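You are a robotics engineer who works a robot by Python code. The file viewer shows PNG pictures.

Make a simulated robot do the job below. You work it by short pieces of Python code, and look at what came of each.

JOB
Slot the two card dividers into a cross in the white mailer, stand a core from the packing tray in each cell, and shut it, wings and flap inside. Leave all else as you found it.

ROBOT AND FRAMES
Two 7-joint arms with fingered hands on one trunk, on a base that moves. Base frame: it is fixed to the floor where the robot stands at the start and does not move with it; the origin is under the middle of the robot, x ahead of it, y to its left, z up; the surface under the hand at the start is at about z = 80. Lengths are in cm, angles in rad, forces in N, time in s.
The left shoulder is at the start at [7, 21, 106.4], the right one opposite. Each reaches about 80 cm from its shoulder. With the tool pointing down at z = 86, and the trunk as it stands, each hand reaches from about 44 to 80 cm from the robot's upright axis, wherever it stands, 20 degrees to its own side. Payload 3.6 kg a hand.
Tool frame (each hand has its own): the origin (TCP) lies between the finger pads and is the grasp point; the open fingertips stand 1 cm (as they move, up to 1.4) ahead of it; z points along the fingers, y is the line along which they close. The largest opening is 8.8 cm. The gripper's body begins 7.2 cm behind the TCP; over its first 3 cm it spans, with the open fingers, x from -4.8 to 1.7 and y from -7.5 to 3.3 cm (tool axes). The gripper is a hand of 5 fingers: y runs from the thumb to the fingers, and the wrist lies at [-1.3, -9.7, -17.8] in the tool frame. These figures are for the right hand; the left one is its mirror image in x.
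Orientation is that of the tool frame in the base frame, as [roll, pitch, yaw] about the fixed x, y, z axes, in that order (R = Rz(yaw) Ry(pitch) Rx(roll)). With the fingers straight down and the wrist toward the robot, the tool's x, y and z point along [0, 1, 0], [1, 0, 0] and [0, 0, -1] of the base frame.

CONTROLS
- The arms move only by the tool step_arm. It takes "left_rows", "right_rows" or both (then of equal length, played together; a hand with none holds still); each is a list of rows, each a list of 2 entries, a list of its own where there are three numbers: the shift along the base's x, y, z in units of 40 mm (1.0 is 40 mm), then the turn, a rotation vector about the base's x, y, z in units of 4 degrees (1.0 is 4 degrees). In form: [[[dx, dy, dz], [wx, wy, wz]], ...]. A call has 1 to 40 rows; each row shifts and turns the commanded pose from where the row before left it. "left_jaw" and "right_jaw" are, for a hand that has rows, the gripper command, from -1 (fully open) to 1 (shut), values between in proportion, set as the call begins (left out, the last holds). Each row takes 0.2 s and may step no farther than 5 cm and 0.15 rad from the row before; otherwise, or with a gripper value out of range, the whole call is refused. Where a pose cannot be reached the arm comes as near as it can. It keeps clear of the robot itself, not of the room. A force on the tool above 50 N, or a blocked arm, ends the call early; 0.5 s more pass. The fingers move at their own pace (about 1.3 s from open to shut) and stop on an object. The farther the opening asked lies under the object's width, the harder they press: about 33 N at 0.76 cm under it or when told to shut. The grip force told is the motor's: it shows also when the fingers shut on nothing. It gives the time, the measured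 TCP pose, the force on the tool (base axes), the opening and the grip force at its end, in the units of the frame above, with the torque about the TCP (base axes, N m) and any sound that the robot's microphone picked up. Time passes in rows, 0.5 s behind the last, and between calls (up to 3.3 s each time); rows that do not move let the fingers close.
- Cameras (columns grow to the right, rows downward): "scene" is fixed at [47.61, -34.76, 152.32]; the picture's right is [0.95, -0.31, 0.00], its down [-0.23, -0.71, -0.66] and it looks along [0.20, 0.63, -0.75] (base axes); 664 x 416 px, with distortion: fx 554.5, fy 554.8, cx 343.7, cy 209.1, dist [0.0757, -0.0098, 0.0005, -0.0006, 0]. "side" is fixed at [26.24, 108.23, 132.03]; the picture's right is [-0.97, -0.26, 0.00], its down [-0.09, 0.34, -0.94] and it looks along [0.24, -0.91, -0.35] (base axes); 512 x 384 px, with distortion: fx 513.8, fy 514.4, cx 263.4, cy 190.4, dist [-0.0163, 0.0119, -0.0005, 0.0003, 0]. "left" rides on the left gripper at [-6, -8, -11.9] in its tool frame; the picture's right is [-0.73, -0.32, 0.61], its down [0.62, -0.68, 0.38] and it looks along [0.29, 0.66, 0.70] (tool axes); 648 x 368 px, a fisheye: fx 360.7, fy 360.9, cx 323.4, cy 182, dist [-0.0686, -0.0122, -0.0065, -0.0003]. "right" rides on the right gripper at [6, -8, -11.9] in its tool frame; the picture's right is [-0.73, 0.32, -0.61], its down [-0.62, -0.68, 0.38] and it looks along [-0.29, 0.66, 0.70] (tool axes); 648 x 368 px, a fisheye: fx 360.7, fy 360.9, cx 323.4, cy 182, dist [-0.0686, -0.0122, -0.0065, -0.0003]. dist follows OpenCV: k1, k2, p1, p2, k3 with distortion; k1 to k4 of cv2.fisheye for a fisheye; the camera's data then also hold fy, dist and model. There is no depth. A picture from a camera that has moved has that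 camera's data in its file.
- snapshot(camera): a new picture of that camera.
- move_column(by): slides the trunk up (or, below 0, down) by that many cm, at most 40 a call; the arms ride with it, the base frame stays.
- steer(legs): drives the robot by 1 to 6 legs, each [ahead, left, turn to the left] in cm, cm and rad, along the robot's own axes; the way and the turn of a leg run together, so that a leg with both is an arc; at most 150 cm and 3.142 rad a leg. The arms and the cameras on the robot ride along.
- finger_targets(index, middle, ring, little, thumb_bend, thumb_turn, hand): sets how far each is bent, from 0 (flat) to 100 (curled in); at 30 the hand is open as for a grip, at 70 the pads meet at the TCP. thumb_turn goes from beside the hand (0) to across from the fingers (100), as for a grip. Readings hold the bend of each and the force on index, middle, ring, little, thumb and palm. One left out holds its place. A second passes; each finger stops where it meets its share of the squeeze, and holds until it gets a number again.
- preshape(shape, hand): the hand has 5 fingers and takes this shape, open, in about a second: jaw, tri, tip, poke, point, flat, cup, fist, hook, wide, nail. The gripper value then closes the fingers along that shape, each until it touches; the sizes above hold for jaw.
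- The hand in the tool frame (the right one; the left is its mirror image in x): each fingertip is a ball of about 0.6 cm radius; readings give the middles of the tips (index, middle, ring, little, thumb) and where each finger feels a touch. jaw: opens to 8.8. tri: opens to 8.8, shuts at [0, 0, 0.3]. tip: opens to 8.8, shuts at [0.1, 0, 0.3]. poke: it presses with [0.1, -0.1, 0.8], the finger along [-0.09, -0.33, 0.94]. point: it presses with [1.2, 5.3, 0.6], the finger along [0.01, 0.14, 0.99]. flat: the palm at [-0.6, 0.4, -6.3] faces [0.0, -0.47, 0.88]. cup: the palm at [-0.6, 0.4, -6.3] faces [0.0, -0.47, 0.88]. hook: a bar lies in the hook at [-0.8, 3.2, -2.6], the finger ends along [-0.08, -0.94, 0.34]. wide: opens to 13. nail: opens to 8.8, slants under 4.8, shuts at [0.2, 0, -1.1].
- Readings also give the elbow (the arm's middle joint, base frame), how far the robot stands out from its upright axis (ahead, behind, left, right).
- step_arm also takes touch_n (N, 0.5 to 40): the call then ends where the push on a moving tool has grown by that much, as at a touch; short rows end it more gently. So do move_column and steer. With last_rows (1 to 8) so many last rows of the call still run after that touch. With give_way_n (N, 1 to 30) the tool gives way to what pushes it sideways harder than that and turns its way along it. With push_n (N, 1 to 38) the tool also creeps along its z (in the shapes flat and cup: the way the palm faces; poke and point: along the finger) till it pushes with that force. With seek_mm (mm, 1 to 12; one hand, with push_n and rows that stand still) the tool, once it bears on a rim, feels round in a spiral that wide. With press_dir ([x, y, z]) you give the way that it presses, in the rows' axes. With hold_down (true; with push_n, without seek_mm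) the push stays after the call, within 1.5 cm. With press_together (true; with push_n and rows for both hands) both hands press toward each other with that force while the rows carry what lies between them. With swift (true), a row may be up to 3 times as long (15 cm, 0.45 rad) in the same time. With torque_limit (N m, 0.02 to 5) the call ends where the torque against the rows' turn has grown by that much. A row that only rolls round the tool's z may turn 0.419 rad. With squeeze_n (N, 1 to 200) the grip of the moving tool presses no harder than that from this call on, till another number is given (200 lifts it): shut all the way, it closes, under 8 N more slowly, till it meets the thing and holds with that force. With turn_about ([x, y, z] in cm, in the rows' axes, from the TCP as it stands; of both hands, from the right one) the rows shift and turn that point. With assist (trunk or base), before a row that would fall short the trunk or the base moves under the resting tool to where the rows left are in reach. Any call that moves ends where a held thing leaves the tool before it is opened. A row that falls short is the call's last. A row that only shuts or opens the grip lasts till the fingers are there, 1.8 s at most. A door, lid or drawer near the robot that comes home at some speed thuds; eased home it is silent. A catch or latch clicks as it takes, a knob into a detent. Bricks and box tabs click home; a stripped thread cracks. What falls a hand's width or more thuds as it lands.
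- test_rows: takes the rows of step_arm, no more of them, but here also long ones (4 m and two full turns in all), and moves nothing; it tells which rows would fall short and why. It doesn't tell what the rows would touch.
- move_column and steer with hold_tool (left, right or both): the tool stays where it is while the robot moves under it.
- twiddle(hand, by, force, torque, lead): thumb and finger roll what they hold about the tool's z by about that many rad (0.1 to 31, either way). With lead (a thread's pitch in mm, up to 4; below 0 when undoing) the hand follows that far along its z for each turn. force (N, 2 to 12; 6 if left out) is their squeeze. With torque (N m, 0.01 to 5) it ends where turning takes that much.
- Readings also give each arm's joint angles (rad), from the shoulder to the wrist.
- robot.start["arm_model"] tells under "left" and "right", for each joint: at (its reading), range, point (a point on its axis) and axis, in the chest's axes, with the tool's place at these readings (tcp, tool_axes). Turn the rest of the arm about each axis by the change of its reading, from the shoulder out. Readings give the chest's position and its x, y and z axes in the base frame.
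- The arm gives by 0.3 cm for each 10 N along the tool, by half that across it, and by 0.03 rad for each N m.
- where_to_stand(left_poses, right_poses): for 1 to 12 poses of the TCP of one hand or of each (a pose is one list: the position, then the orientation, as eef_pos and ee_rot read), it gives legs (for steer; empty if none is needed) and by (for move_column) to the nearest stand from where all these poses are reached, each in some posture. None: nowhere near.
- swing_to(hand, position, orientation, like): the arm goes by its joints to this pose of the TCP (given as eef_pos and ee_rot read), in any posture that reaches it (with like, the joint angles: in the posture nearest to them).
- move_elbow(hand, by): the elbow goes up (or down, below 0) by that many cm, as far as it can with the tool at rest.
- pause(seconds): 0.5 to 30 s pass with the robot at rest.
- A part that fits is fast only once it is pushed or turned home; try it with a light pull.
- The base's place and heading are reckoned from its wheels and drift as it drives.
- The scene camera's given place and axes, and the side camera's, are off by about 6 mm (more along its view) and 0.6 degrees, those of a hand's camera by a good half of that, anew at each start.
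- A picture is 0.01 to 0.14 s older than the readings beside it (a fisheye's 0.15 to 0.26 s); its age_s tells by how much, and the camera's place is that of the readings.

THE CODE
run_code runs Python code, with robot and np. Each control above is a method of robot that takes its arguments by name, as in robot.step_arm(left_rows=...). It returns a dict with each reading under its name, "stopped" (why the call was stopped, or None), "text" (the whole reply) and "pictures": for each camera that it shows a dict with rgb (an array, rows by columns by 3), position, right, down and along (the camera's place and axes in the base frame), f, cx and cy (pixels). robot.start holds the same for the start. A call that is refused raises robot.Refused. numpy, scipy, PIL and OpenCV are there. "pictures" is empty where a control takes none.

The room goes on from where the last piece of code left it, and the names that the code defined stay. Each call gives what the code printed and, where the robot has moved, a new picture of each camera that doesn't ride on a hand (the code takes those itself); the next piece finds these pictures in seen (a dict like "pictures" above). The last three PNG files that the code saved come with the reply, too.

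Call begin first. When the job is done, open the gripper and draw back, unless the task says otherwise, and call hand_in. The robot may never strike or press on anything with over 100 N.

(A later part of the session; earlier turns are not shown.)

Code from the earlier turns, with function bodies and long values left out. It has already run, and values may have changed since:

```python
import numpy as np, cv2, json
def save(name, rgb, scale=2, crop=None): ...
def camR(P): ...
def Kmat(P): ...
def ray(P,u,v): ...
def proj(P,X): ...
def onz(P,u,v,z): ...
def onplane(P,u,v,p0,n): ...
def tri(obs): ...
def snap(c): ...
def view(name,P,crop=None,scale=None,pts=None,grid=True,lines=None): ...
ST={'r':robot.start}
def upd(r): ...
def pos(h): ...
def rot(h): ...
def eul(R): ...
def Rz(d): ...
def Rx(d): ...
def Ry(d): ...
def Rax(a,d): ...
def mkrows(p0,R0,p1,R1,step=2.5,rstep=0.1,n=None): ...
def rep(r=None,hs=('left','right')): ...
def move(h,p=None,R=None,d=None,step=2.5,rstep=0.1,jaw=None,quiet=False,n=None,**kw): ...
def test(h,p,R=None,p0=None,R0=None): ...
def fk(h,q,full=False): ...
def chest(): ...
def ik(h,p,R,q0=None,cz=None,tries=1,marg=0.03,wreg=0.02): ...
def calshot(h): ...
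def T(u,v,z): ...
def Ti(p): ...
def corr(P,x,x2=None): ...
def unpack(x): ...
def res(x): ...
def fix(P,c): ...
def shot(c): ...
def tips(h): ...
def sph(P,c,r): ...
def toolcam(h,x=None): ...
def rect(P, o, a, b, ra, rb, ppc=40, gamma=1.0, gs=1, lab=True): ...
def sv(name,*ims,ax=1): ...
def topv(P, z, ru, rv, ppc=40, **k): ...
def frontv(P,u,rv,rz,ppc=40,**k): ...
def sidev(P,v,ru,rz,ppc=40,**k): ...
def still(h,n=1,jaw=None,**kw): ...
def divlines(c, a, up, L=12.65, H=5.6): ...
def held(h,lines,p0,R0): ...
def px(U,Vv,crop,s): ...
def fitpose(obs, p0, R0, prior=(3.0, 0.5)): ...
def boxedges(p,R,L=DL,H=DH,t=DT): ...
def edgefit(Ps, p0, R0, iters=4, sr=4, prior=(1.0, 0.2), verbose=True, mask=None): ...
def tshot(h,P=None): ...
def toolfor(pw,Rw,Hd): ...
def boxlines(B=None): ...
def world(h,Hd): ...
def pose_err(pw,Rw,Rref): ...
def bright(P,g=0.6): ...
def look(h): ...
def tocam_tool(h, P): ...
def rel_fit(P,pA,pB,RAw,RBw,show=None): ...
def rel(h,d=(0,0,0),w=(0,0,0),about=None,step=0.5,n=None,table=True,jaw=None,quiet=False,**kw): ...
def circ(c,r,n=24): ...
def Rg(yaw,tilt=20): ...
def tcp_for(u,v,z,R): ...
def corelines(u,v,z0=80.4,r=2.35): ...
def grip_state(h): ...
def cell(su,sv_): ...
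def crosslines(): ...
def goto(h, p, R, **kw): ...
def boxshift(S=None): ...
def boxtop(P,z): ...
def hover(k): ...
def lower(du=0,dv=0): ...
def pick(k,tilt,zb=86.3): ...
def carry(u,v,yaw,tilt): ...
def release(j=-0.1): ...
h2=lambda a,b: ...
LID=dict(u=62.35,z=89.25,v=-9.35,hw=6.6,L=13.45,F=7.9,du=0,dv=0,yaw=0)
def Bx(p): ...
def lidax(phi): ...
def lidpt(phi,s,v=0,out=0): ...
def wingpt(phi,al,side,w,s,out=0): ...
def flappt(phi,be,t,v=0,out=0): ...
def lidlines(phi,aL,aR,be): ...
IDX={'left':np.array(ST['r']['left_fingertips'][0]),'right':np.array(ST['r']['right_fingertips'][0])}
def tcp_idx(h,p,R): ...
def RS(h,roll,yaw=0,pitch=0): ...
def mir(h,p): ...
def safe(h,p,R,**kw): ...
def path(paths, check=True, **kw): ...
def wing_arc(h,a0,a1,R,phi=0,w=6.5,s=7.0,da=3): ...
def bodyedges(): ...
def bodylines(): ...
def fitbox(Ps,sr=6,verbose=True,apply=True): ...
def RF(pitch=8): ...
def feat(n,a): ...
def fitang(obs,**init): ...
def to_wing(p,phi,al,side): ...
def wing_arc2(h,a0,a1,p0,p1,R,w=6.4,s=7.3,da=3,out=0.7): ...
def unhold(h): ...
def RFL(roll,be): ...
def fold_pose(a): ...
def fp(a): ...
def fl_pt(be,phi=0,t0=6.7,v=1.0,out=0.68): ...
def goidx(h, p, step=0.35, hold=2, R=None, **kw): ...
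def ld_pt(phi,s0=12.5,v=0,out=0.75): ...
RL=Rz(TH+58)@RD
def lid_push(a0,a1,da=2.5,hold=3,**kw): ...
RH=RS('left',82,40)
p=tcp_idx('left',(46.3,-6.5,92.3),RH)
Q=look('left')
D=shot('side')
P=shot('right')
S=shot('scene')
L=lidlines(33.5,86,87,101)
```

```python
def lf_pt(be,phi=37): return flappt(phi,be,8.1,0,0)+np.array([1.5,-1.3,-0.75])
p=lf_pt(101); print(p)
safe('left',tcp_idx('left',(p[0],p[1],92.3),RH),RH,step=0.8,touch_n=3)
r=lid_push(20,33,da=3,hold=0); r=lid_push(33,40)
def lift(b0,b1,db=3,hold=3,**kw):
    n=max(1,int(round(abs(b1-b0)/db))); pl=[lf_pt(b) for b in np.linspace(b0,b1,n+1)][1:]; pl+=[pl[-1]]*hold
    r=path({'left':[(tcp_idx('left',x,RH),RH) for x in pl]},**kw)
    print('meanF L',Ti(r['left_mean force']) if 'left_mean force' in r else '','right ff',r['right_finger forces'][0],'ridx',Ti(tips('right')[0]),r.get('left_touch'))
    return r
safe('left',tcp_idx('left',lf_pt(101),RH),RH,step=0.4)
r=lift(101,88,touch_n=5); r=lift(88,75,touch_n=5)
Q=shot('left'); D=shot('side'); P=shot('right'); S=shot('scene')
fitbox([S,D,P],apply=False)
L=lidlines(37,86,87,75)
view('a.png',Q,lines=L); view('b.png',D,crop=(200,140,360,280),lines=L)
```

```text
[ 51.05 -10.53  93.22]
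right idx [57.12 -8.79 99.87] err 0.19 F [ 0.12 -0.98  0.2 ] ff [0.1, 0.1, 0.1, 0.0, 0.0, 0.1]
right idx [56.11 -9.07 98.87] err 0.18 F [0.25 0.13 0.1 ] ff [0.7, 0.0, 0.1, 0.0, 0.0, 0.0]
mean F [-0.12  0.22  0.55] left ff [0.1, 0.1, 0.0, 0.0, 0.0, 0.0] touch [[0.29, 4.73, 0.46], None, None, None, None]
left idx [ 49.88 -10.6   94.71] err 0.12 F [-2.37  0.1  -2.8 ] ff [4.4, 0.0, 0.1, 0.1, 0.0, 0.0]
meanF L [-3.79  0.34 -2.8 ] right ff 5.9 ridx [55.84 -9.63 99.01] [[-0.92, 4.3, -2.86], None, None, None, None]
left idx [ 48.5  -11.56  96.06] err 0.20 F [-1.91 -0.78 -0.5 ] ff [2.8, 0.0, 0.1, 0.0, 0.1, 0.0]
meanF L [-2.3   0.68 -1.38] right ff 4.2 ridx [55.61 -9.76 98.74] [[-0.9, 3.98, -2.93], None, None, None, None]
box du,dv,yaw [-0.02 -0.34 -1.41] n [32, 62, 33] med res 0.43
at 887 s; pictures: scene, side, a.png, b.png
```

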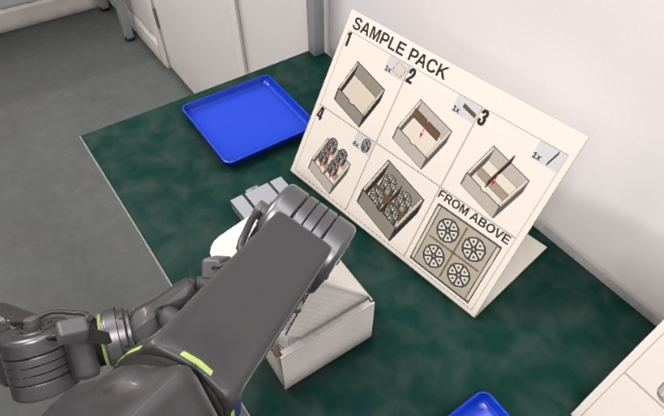

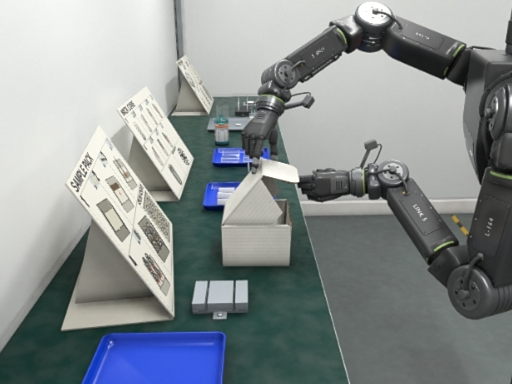

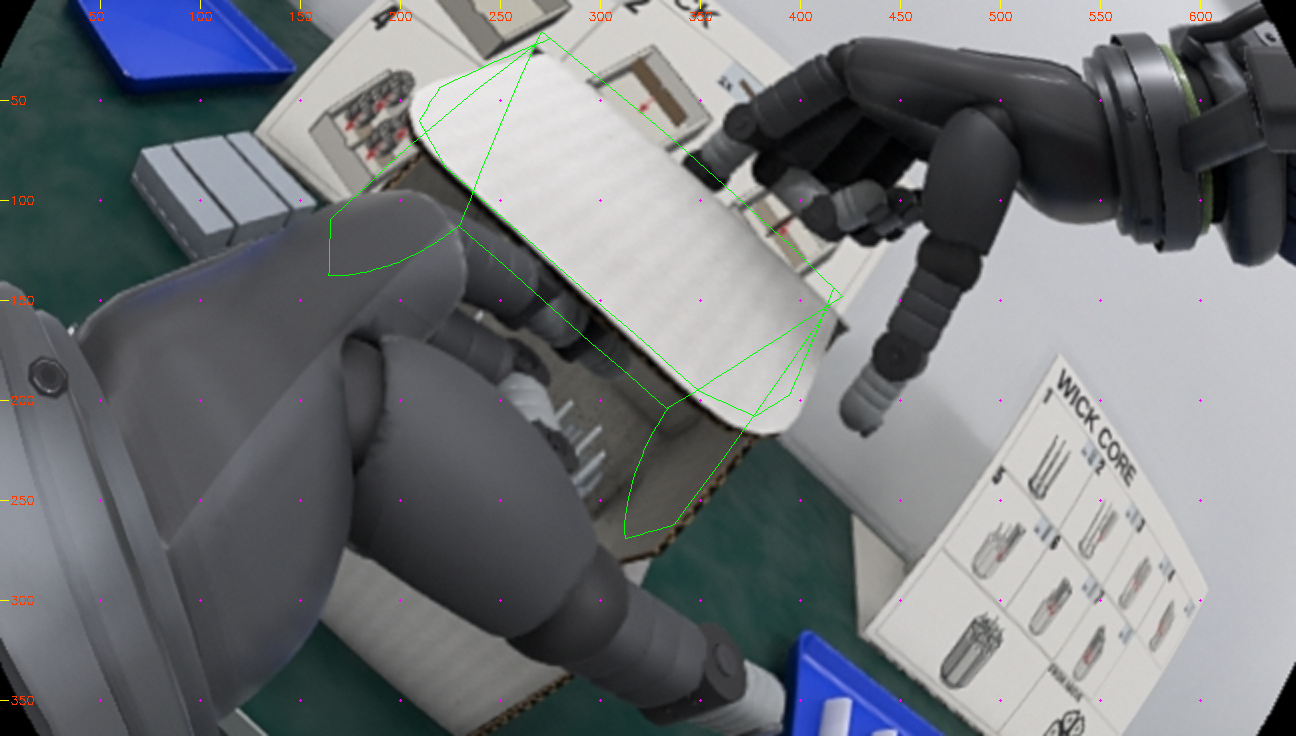

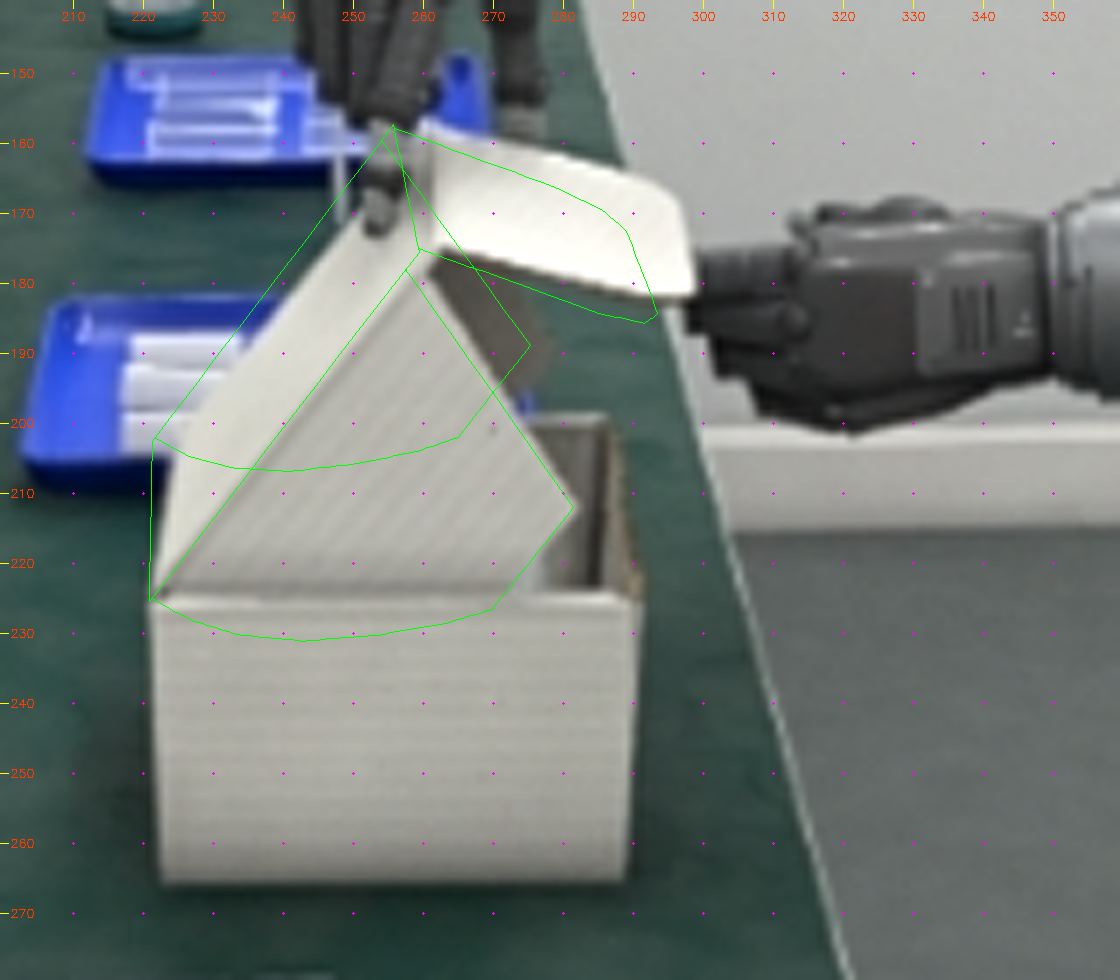

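```python
fitbox([S,D,P])
for k in range(2):
    r=rel('left',(-0.45 if k==0 else -0.1,0,1.5),step=0.3,touch_n=5,quiet=True); r=still('left',3)
    print('meanF L',Ti(r['left_mean force']),'ff',r['left_finger forces'][0],r['right_finger forces'][0],'lidx',Ti(tips('left')[0]),r.get('left_touch'))
Q=shot('left'); D=shot('side'); P=shot('right'); S=shot('scene')
fitbox([S,D,P],apply=False)
L=lidlines(36,86,87,48)
view('a.png',Q,lines=L); view('b.png',D,crop=(200,140,360,280),lines=L)
```

```text
box du,dv,yaw [-0.02 -0.34 -1.41] n [32, 62, 33] med res 0.43
meanF L [ 0.14 -0.04 -0.71] ff 0.6 1.9 lidx [ 48.32 -11.32  97.68] [[-1.12, 4.05, -2.94], None, None, None, None]
meanF L [-0.79  0.18 -0.58] ff 0.6 1.5 lidx [ 47.96 -11.42  99.35] [[-0.97, 4.04, -2.82], None, None, None, None]
box du,dv,yaw [-0.07 -0.37 -1.92] n [35, 59, 38] med res 0.41
at 899 s; pictures: scene, side, a.png, b.png
```

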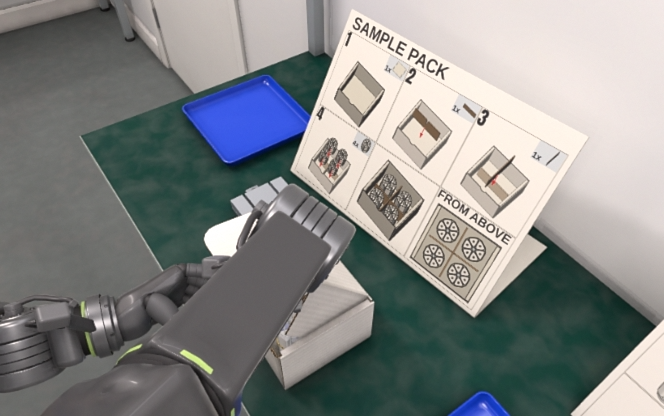

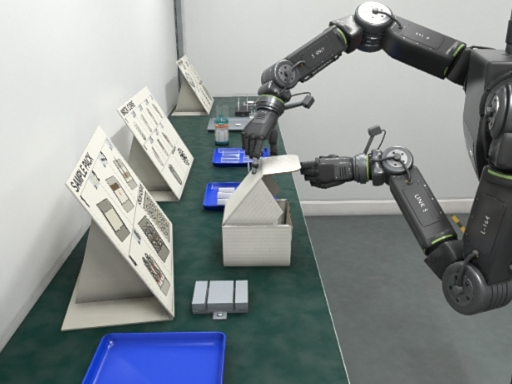

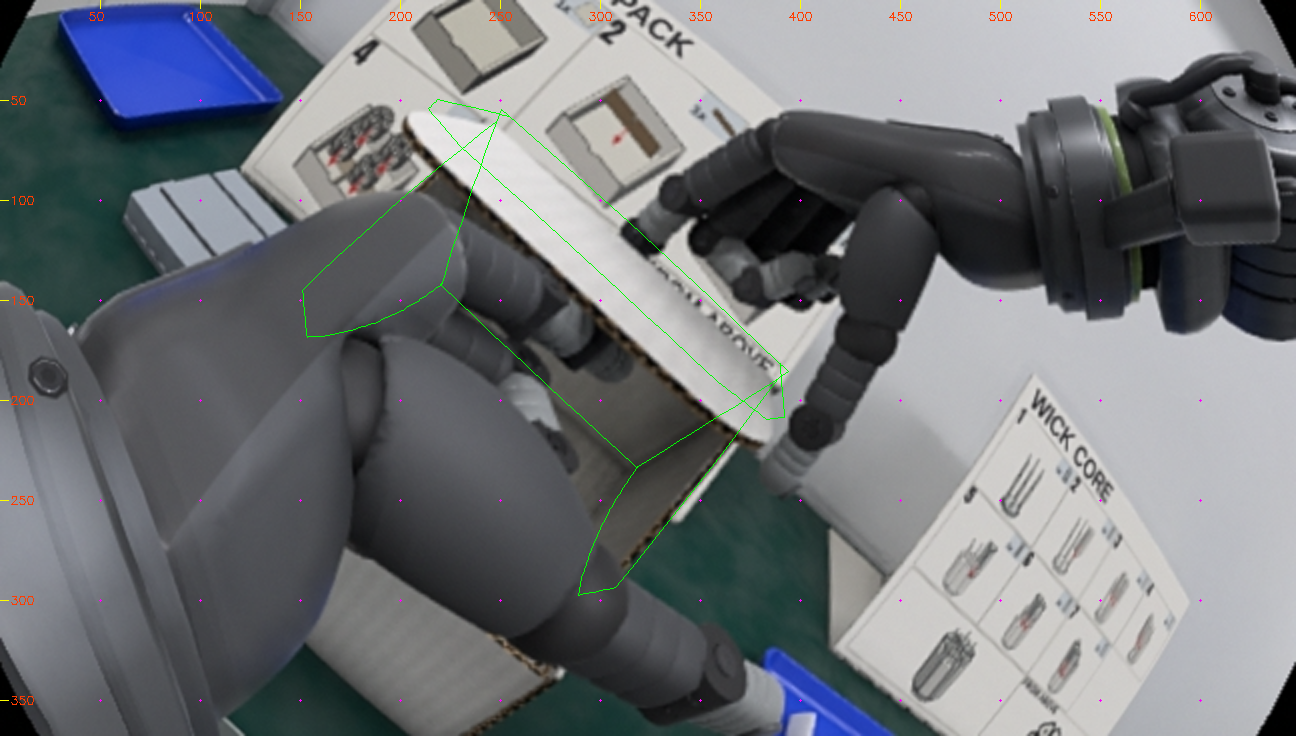

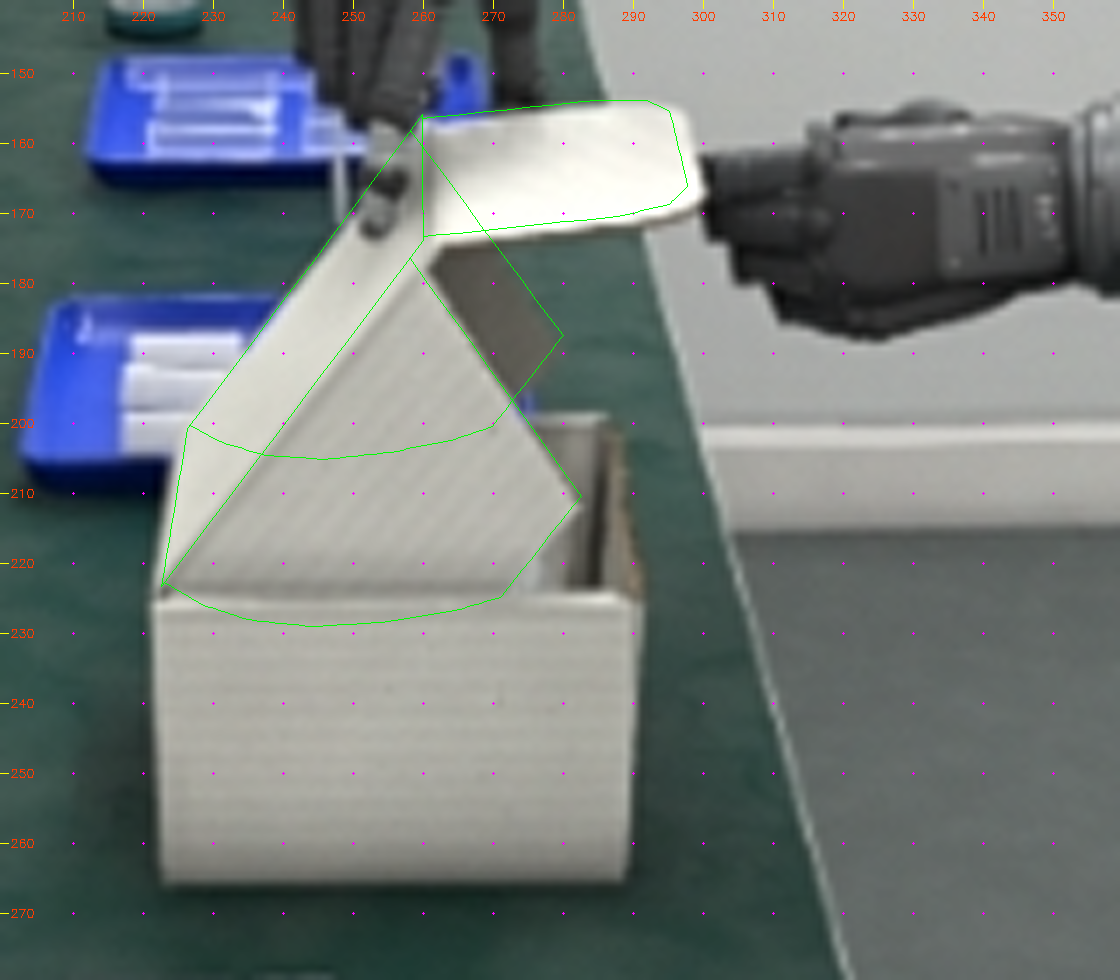

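```python
rel('left',(0.2,0,-3),step=0.5,quiet=True); rel('left',(0,0,-2.5),step=0.6,quiet=True); r=still('left',2); print(r['left_finger forces'],Ti(tips('left')[0]))
rel('left',(-4.5,1.5,0),step=1,quiet=True)
Q=look('left'); D=shot('side'); P=shot('right'); S=shot('scene')
fitbox([S,D,P]); print(ST['r']['right_finger forces'],Ti(tips('right')[0]),Ti(tips('left')[0]))
L=lidlines(37,86,87,62)
view('a.png',Q,lines=L); view('b.png',D,crop=(200,140,360,280),lines=L); view('c.png',P,lines=L)
```

```text
[0.0, 0.0, 0.0, 0.0, 0.1, 0.0] [ 48.6  -10.57  93.72]
box du,dv,yaw [-0.18 -0.38 -0.98] n [34, 60, 45] med res 0.54
[0.2, 0.1, 0.1, 0.1, 0.0, 0.0] [56.05 -9.13 98.65] [44.06 -9.04 93.58]
at 911 s; pictures: scene, side, a.png, b.png, c.png
```

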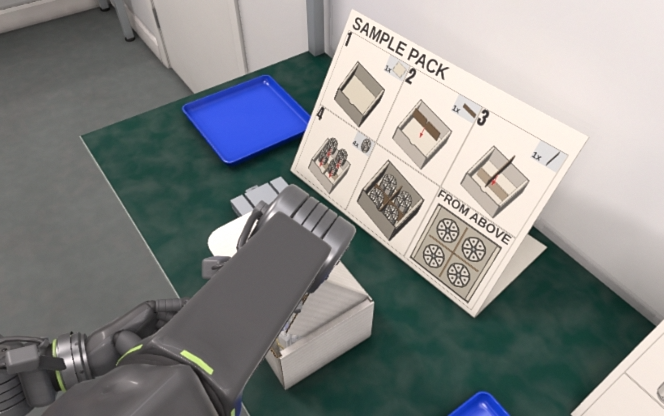

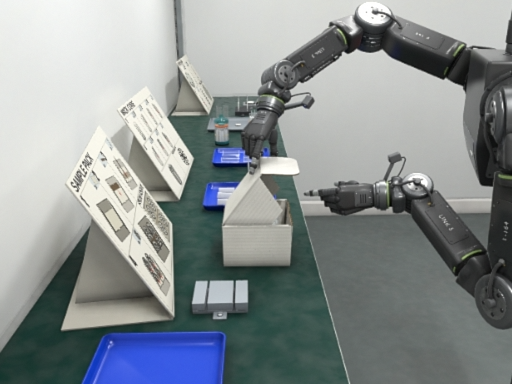

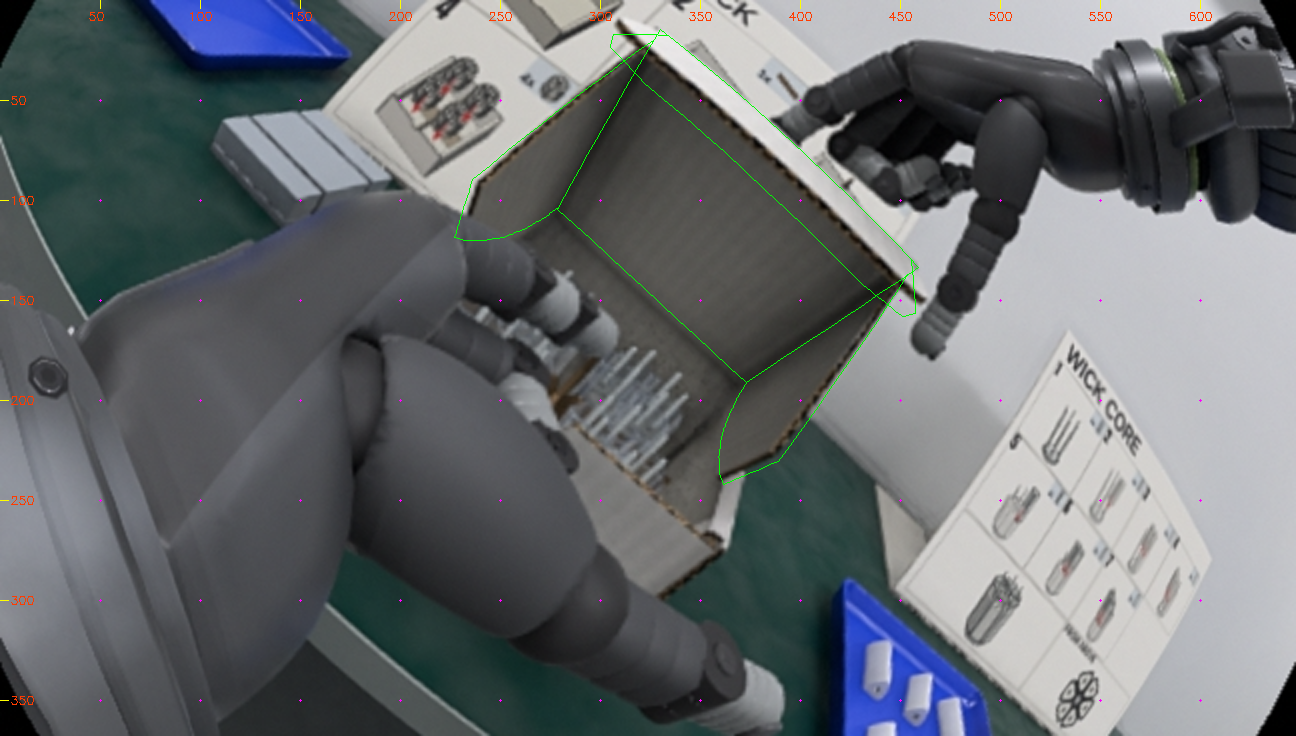

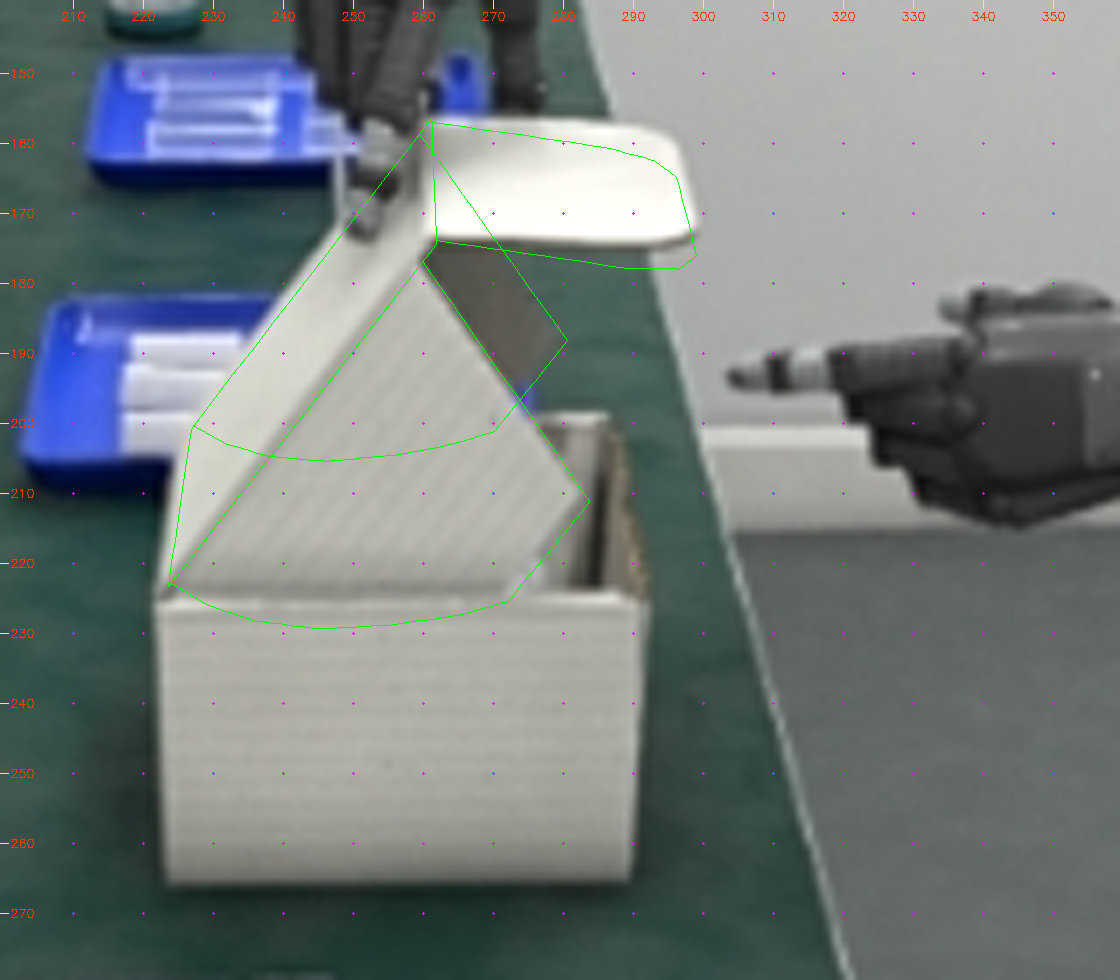

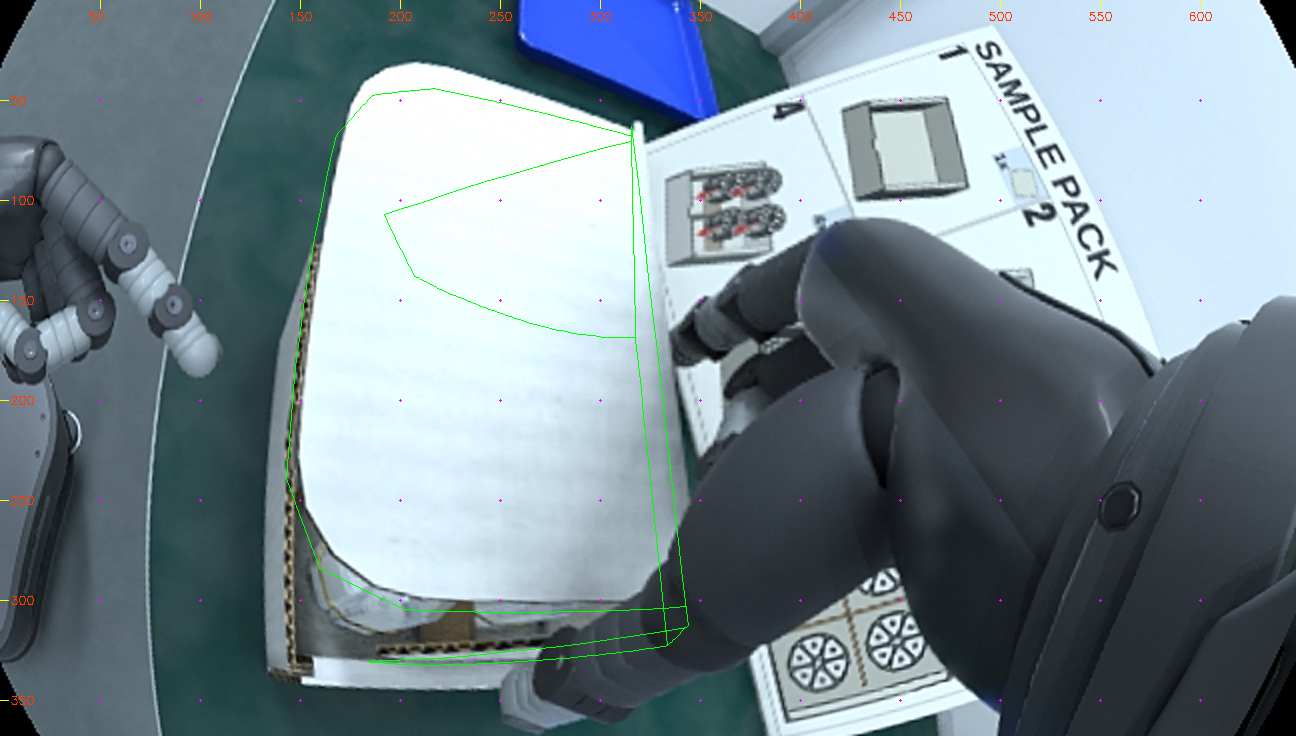

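```python
def tk_pt(phi,be): return flappt(phi,be,7.3-0.6*np.radians(max(phi+be-93,0)),-0.3,0.75)
p=tk_pt(36,57); print(p)
safe('left',tcp_idx('left',(44,-9,p[2]+1.5),RH),RH,step=1.2)
safe('left',tcp_idx('left',p+np.array([0,0,1.2]),RH),RH,step=1.0)
safe('left',tcp_idx('left',p+np.array([0,0,0.1]),RH),RH,step=0.4)
def both(s0,s1,n,hold=3,corr=True,**kw):
    S_=np.linspace(s0,s1,n+1)[1:]; S_=list(S_)+[S_[-1]]*hold
    ol=rot('left').T@(tips('left')[0]-pos('left')) if corr else IDX['left']; orr=rot('right').T@(tips('right')[0]-pos('right')) if corr else IDX['right']
    r=path({'left':[(T(*tk_pt(*s))-RH@ol,RH) for s in S_],'right':[(T(*ld_pt(s[0]))-RL@orr,RL) for s in S_]},**kw)
    print('want L',tk_pt(*s1),'R',ld_pt(s1[0]),'meanF',[Ti(r[h+'_mean force']) for h in('left','right') if h+'_mean force' in r],r.get('left_touch',[None])[0])
    return r
r=both((36,57),(45,80),14,touch_n=6)
Q=shot('left'); D=shot('side'); P=shot('right'); S=shot('scene')
fitbox([S,D,P],apply=False)
L=lidlines(45,86,87,80)
view('a.png',Q,lines=L); view('b.png',D,crop=(200,140,360,280),lines=L); view('c.png',P,lines=L)
```

```text
[ 46.94  -9.88 100.5 ]
left idx [ 46.05 -10.8   95.53] err 0.22 F [ 0.81  0.59 -0.2 ] ff [0.3, 0.1, 0.0, 0.0, 0.1, 0.0]
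right idx [54.12 -9.56 98.62] err 0.16 F [-0.46 -0.49 -0.1 ] ff [0.5, 0.1, 0.0, 0.0, 0.1, 0.0]
want L [46.52 -9.88 95.38] R [54.2  -9.71 98.29] meanF [array([-0.25, -0.24,  0.49]), array([0.19, 0.19, 0.15])] [0.35, 4.63, 0.77]
box du,dv,yaw [-0.16 -0.35 -0.96] n [34, 58, 27] med res 0.37
at 928 s; pictures: scene, side, a.png, b.png, c.png
```

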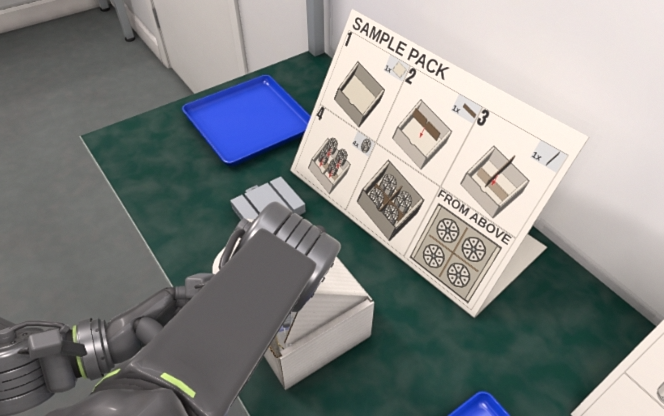

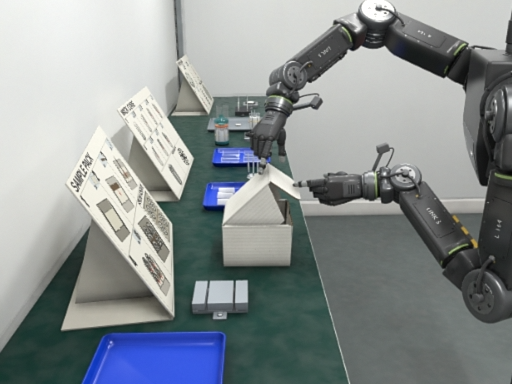

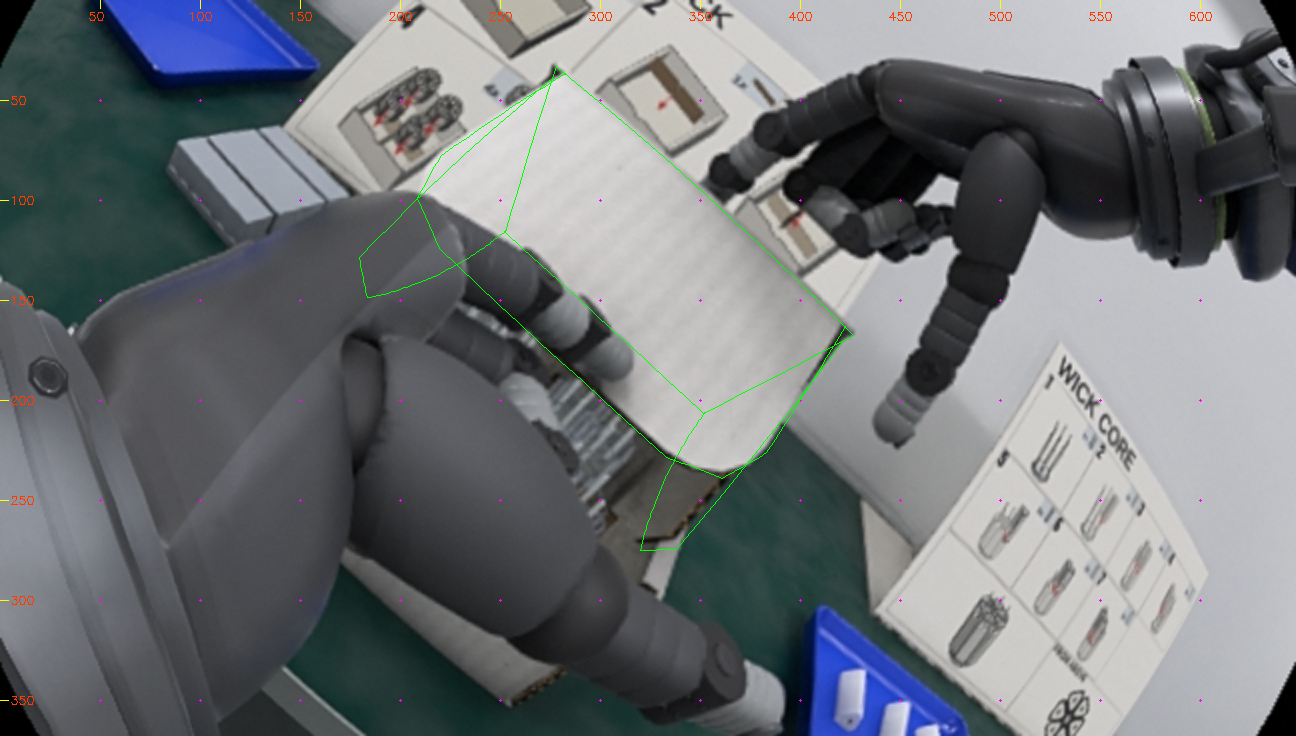

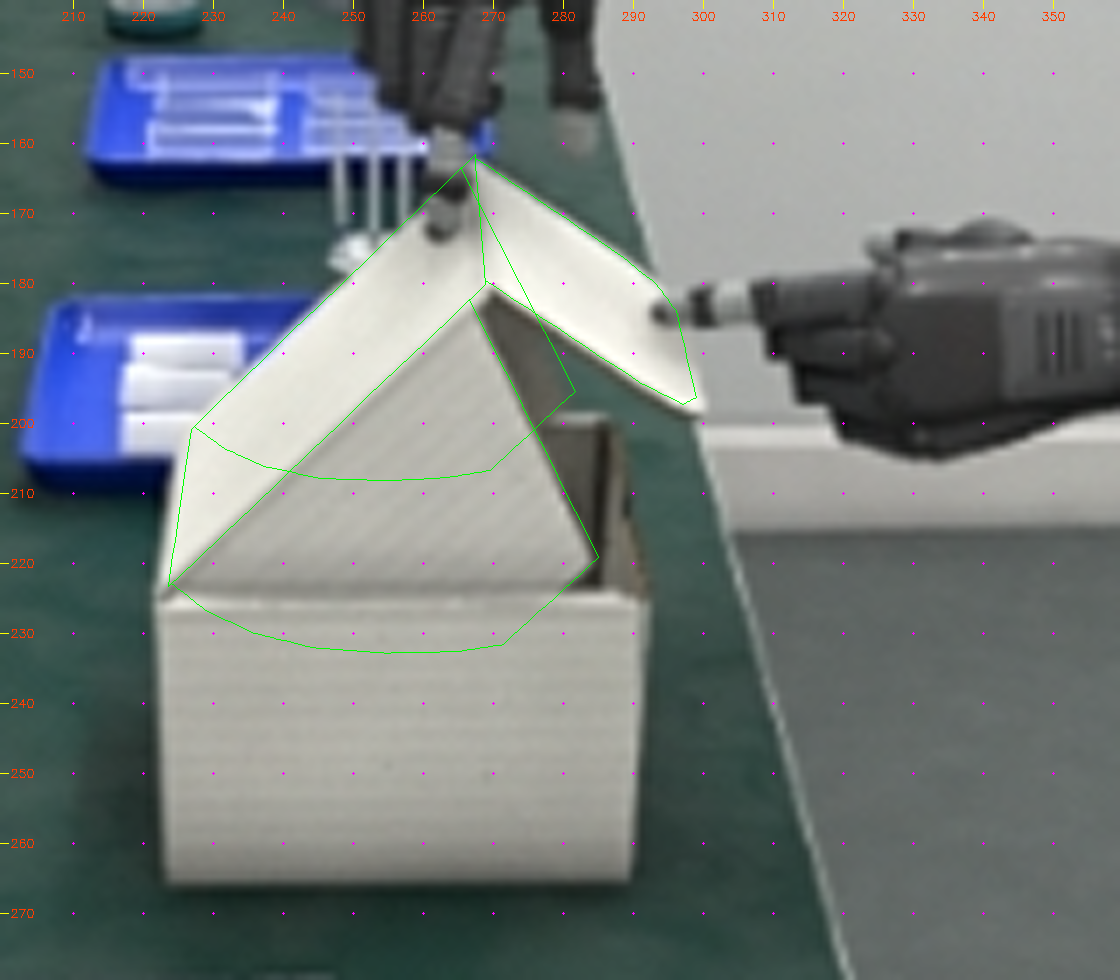

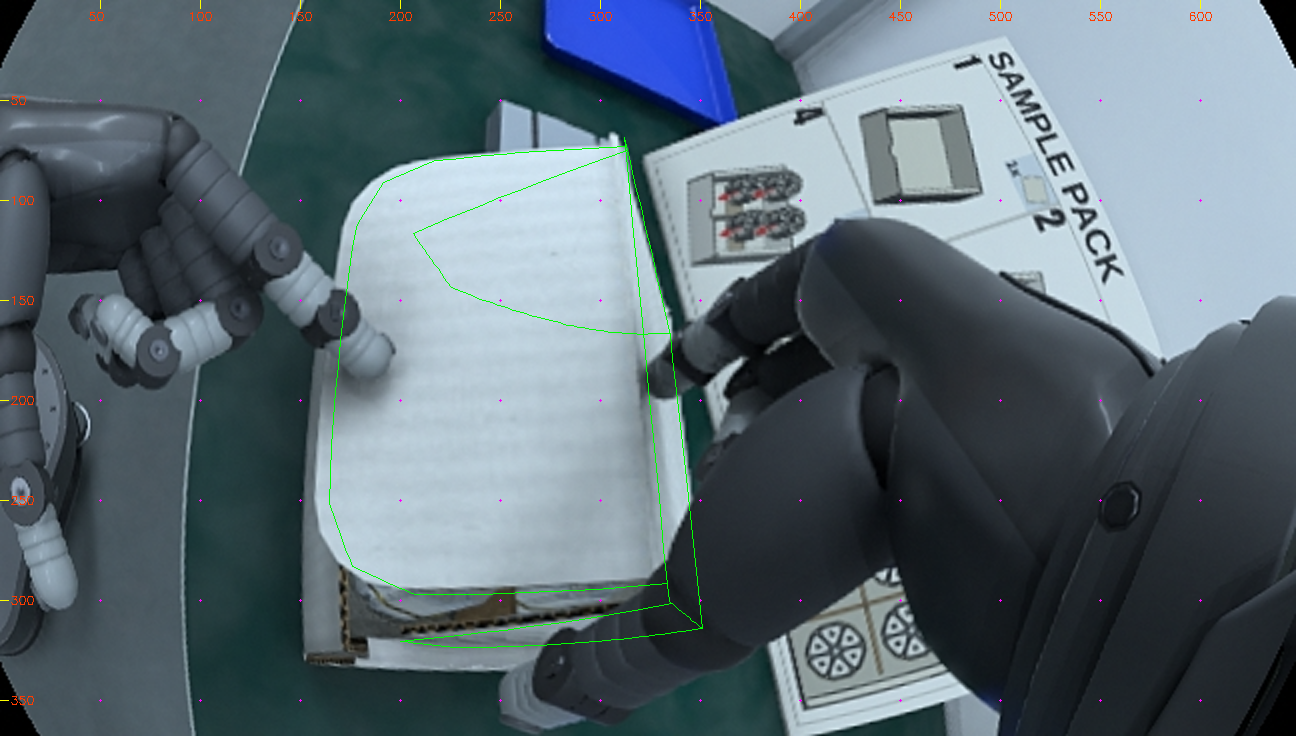

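```python
def meanF(s=2.5):
    r=upd(robot.pause(seconds=s)); o=[Ti(r[h+'_mean force']) if h+'_mean force' in r else Ti(r[h+'_force']) for h in('left','right')]
    print('  mean L',o[0].round(2),'R',o[1].round(2),'ff',r['left_finger forces'][0],r['right_finger forces'][0]); return o
meanF()
r=both((45,80),(47,95),8,touch_n=6); meanF()
r=both((47,95),(48,108),8,touch_n=6); meanF()
Q=shot('left'); D=shot('side'); P=shot('right'); S=shot('scene')
fitbox([S,D,P],apply=False)
L=lidlines(48,86,87,108)
view('a.png',Q,lines=L); view('b.png',D,crop=(215,150,325,250),lines=L); view('c.png',P,lines=L)
```

```text
mean L [-0.27 -0.25  0.4 ] R [-0.12 -0.07  0.14] ff 0.6 0.1
left idx [47.52 -9.99 93.48] err 0.13 F [0.43 0.71 0.2 ] ff [0.8, 0.0, 0.1, 0.0, 0.0, 0.0]
right idx [54.01 -9.76 97.82] err 0.23 F [-0.41  0.02 -0.1 ] ff [0.4, 0.1, 0.1, 0.0, 0.0, 0.0]
want L [47.56 -9.9  93.54] R [53.9  -9.7  97.99] meanF [array([-1.03,  0.05,  0.49]), array([0.11, 0.1 , 0.54])] [0.44, 4.42, 0.73]
  mean L [-0.95 -0.27  0.41] R [0.72 0.47 0.43] ff 1.0 0.8
left idx [48.81 -9.81 92.21] err 0.10 F [0.76 0.08 0.2 ] ff [1.0, 0.0, 0.0, 0.0, 0.0, 0.1]
right idx [54.1  -9.   98.16] err 0.18 F [-0.7   0.11  0.2 ] ff [0.0, 0.0, 0.0, 0.0, 0.0, 0.1]
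want L [48.79 -9.92 92.49] R [53.76 -9.7  97.84] meanF [array([-0.95, -0.17,  0.99]), array([ 0.36, -0.23,  0.04])] [0.49, 4.55, 0.78]
  mean L [-0.89  0.1   0.53] R [0.07 0.19 0.  ] ff 1.2 0.0
box du,dv,yaw [-0.25 -0.38 -1.  ] n [35, 58, 29] med res 0.35
at 949 s; pictures: scene, side, a.png, b.png, c.png
```

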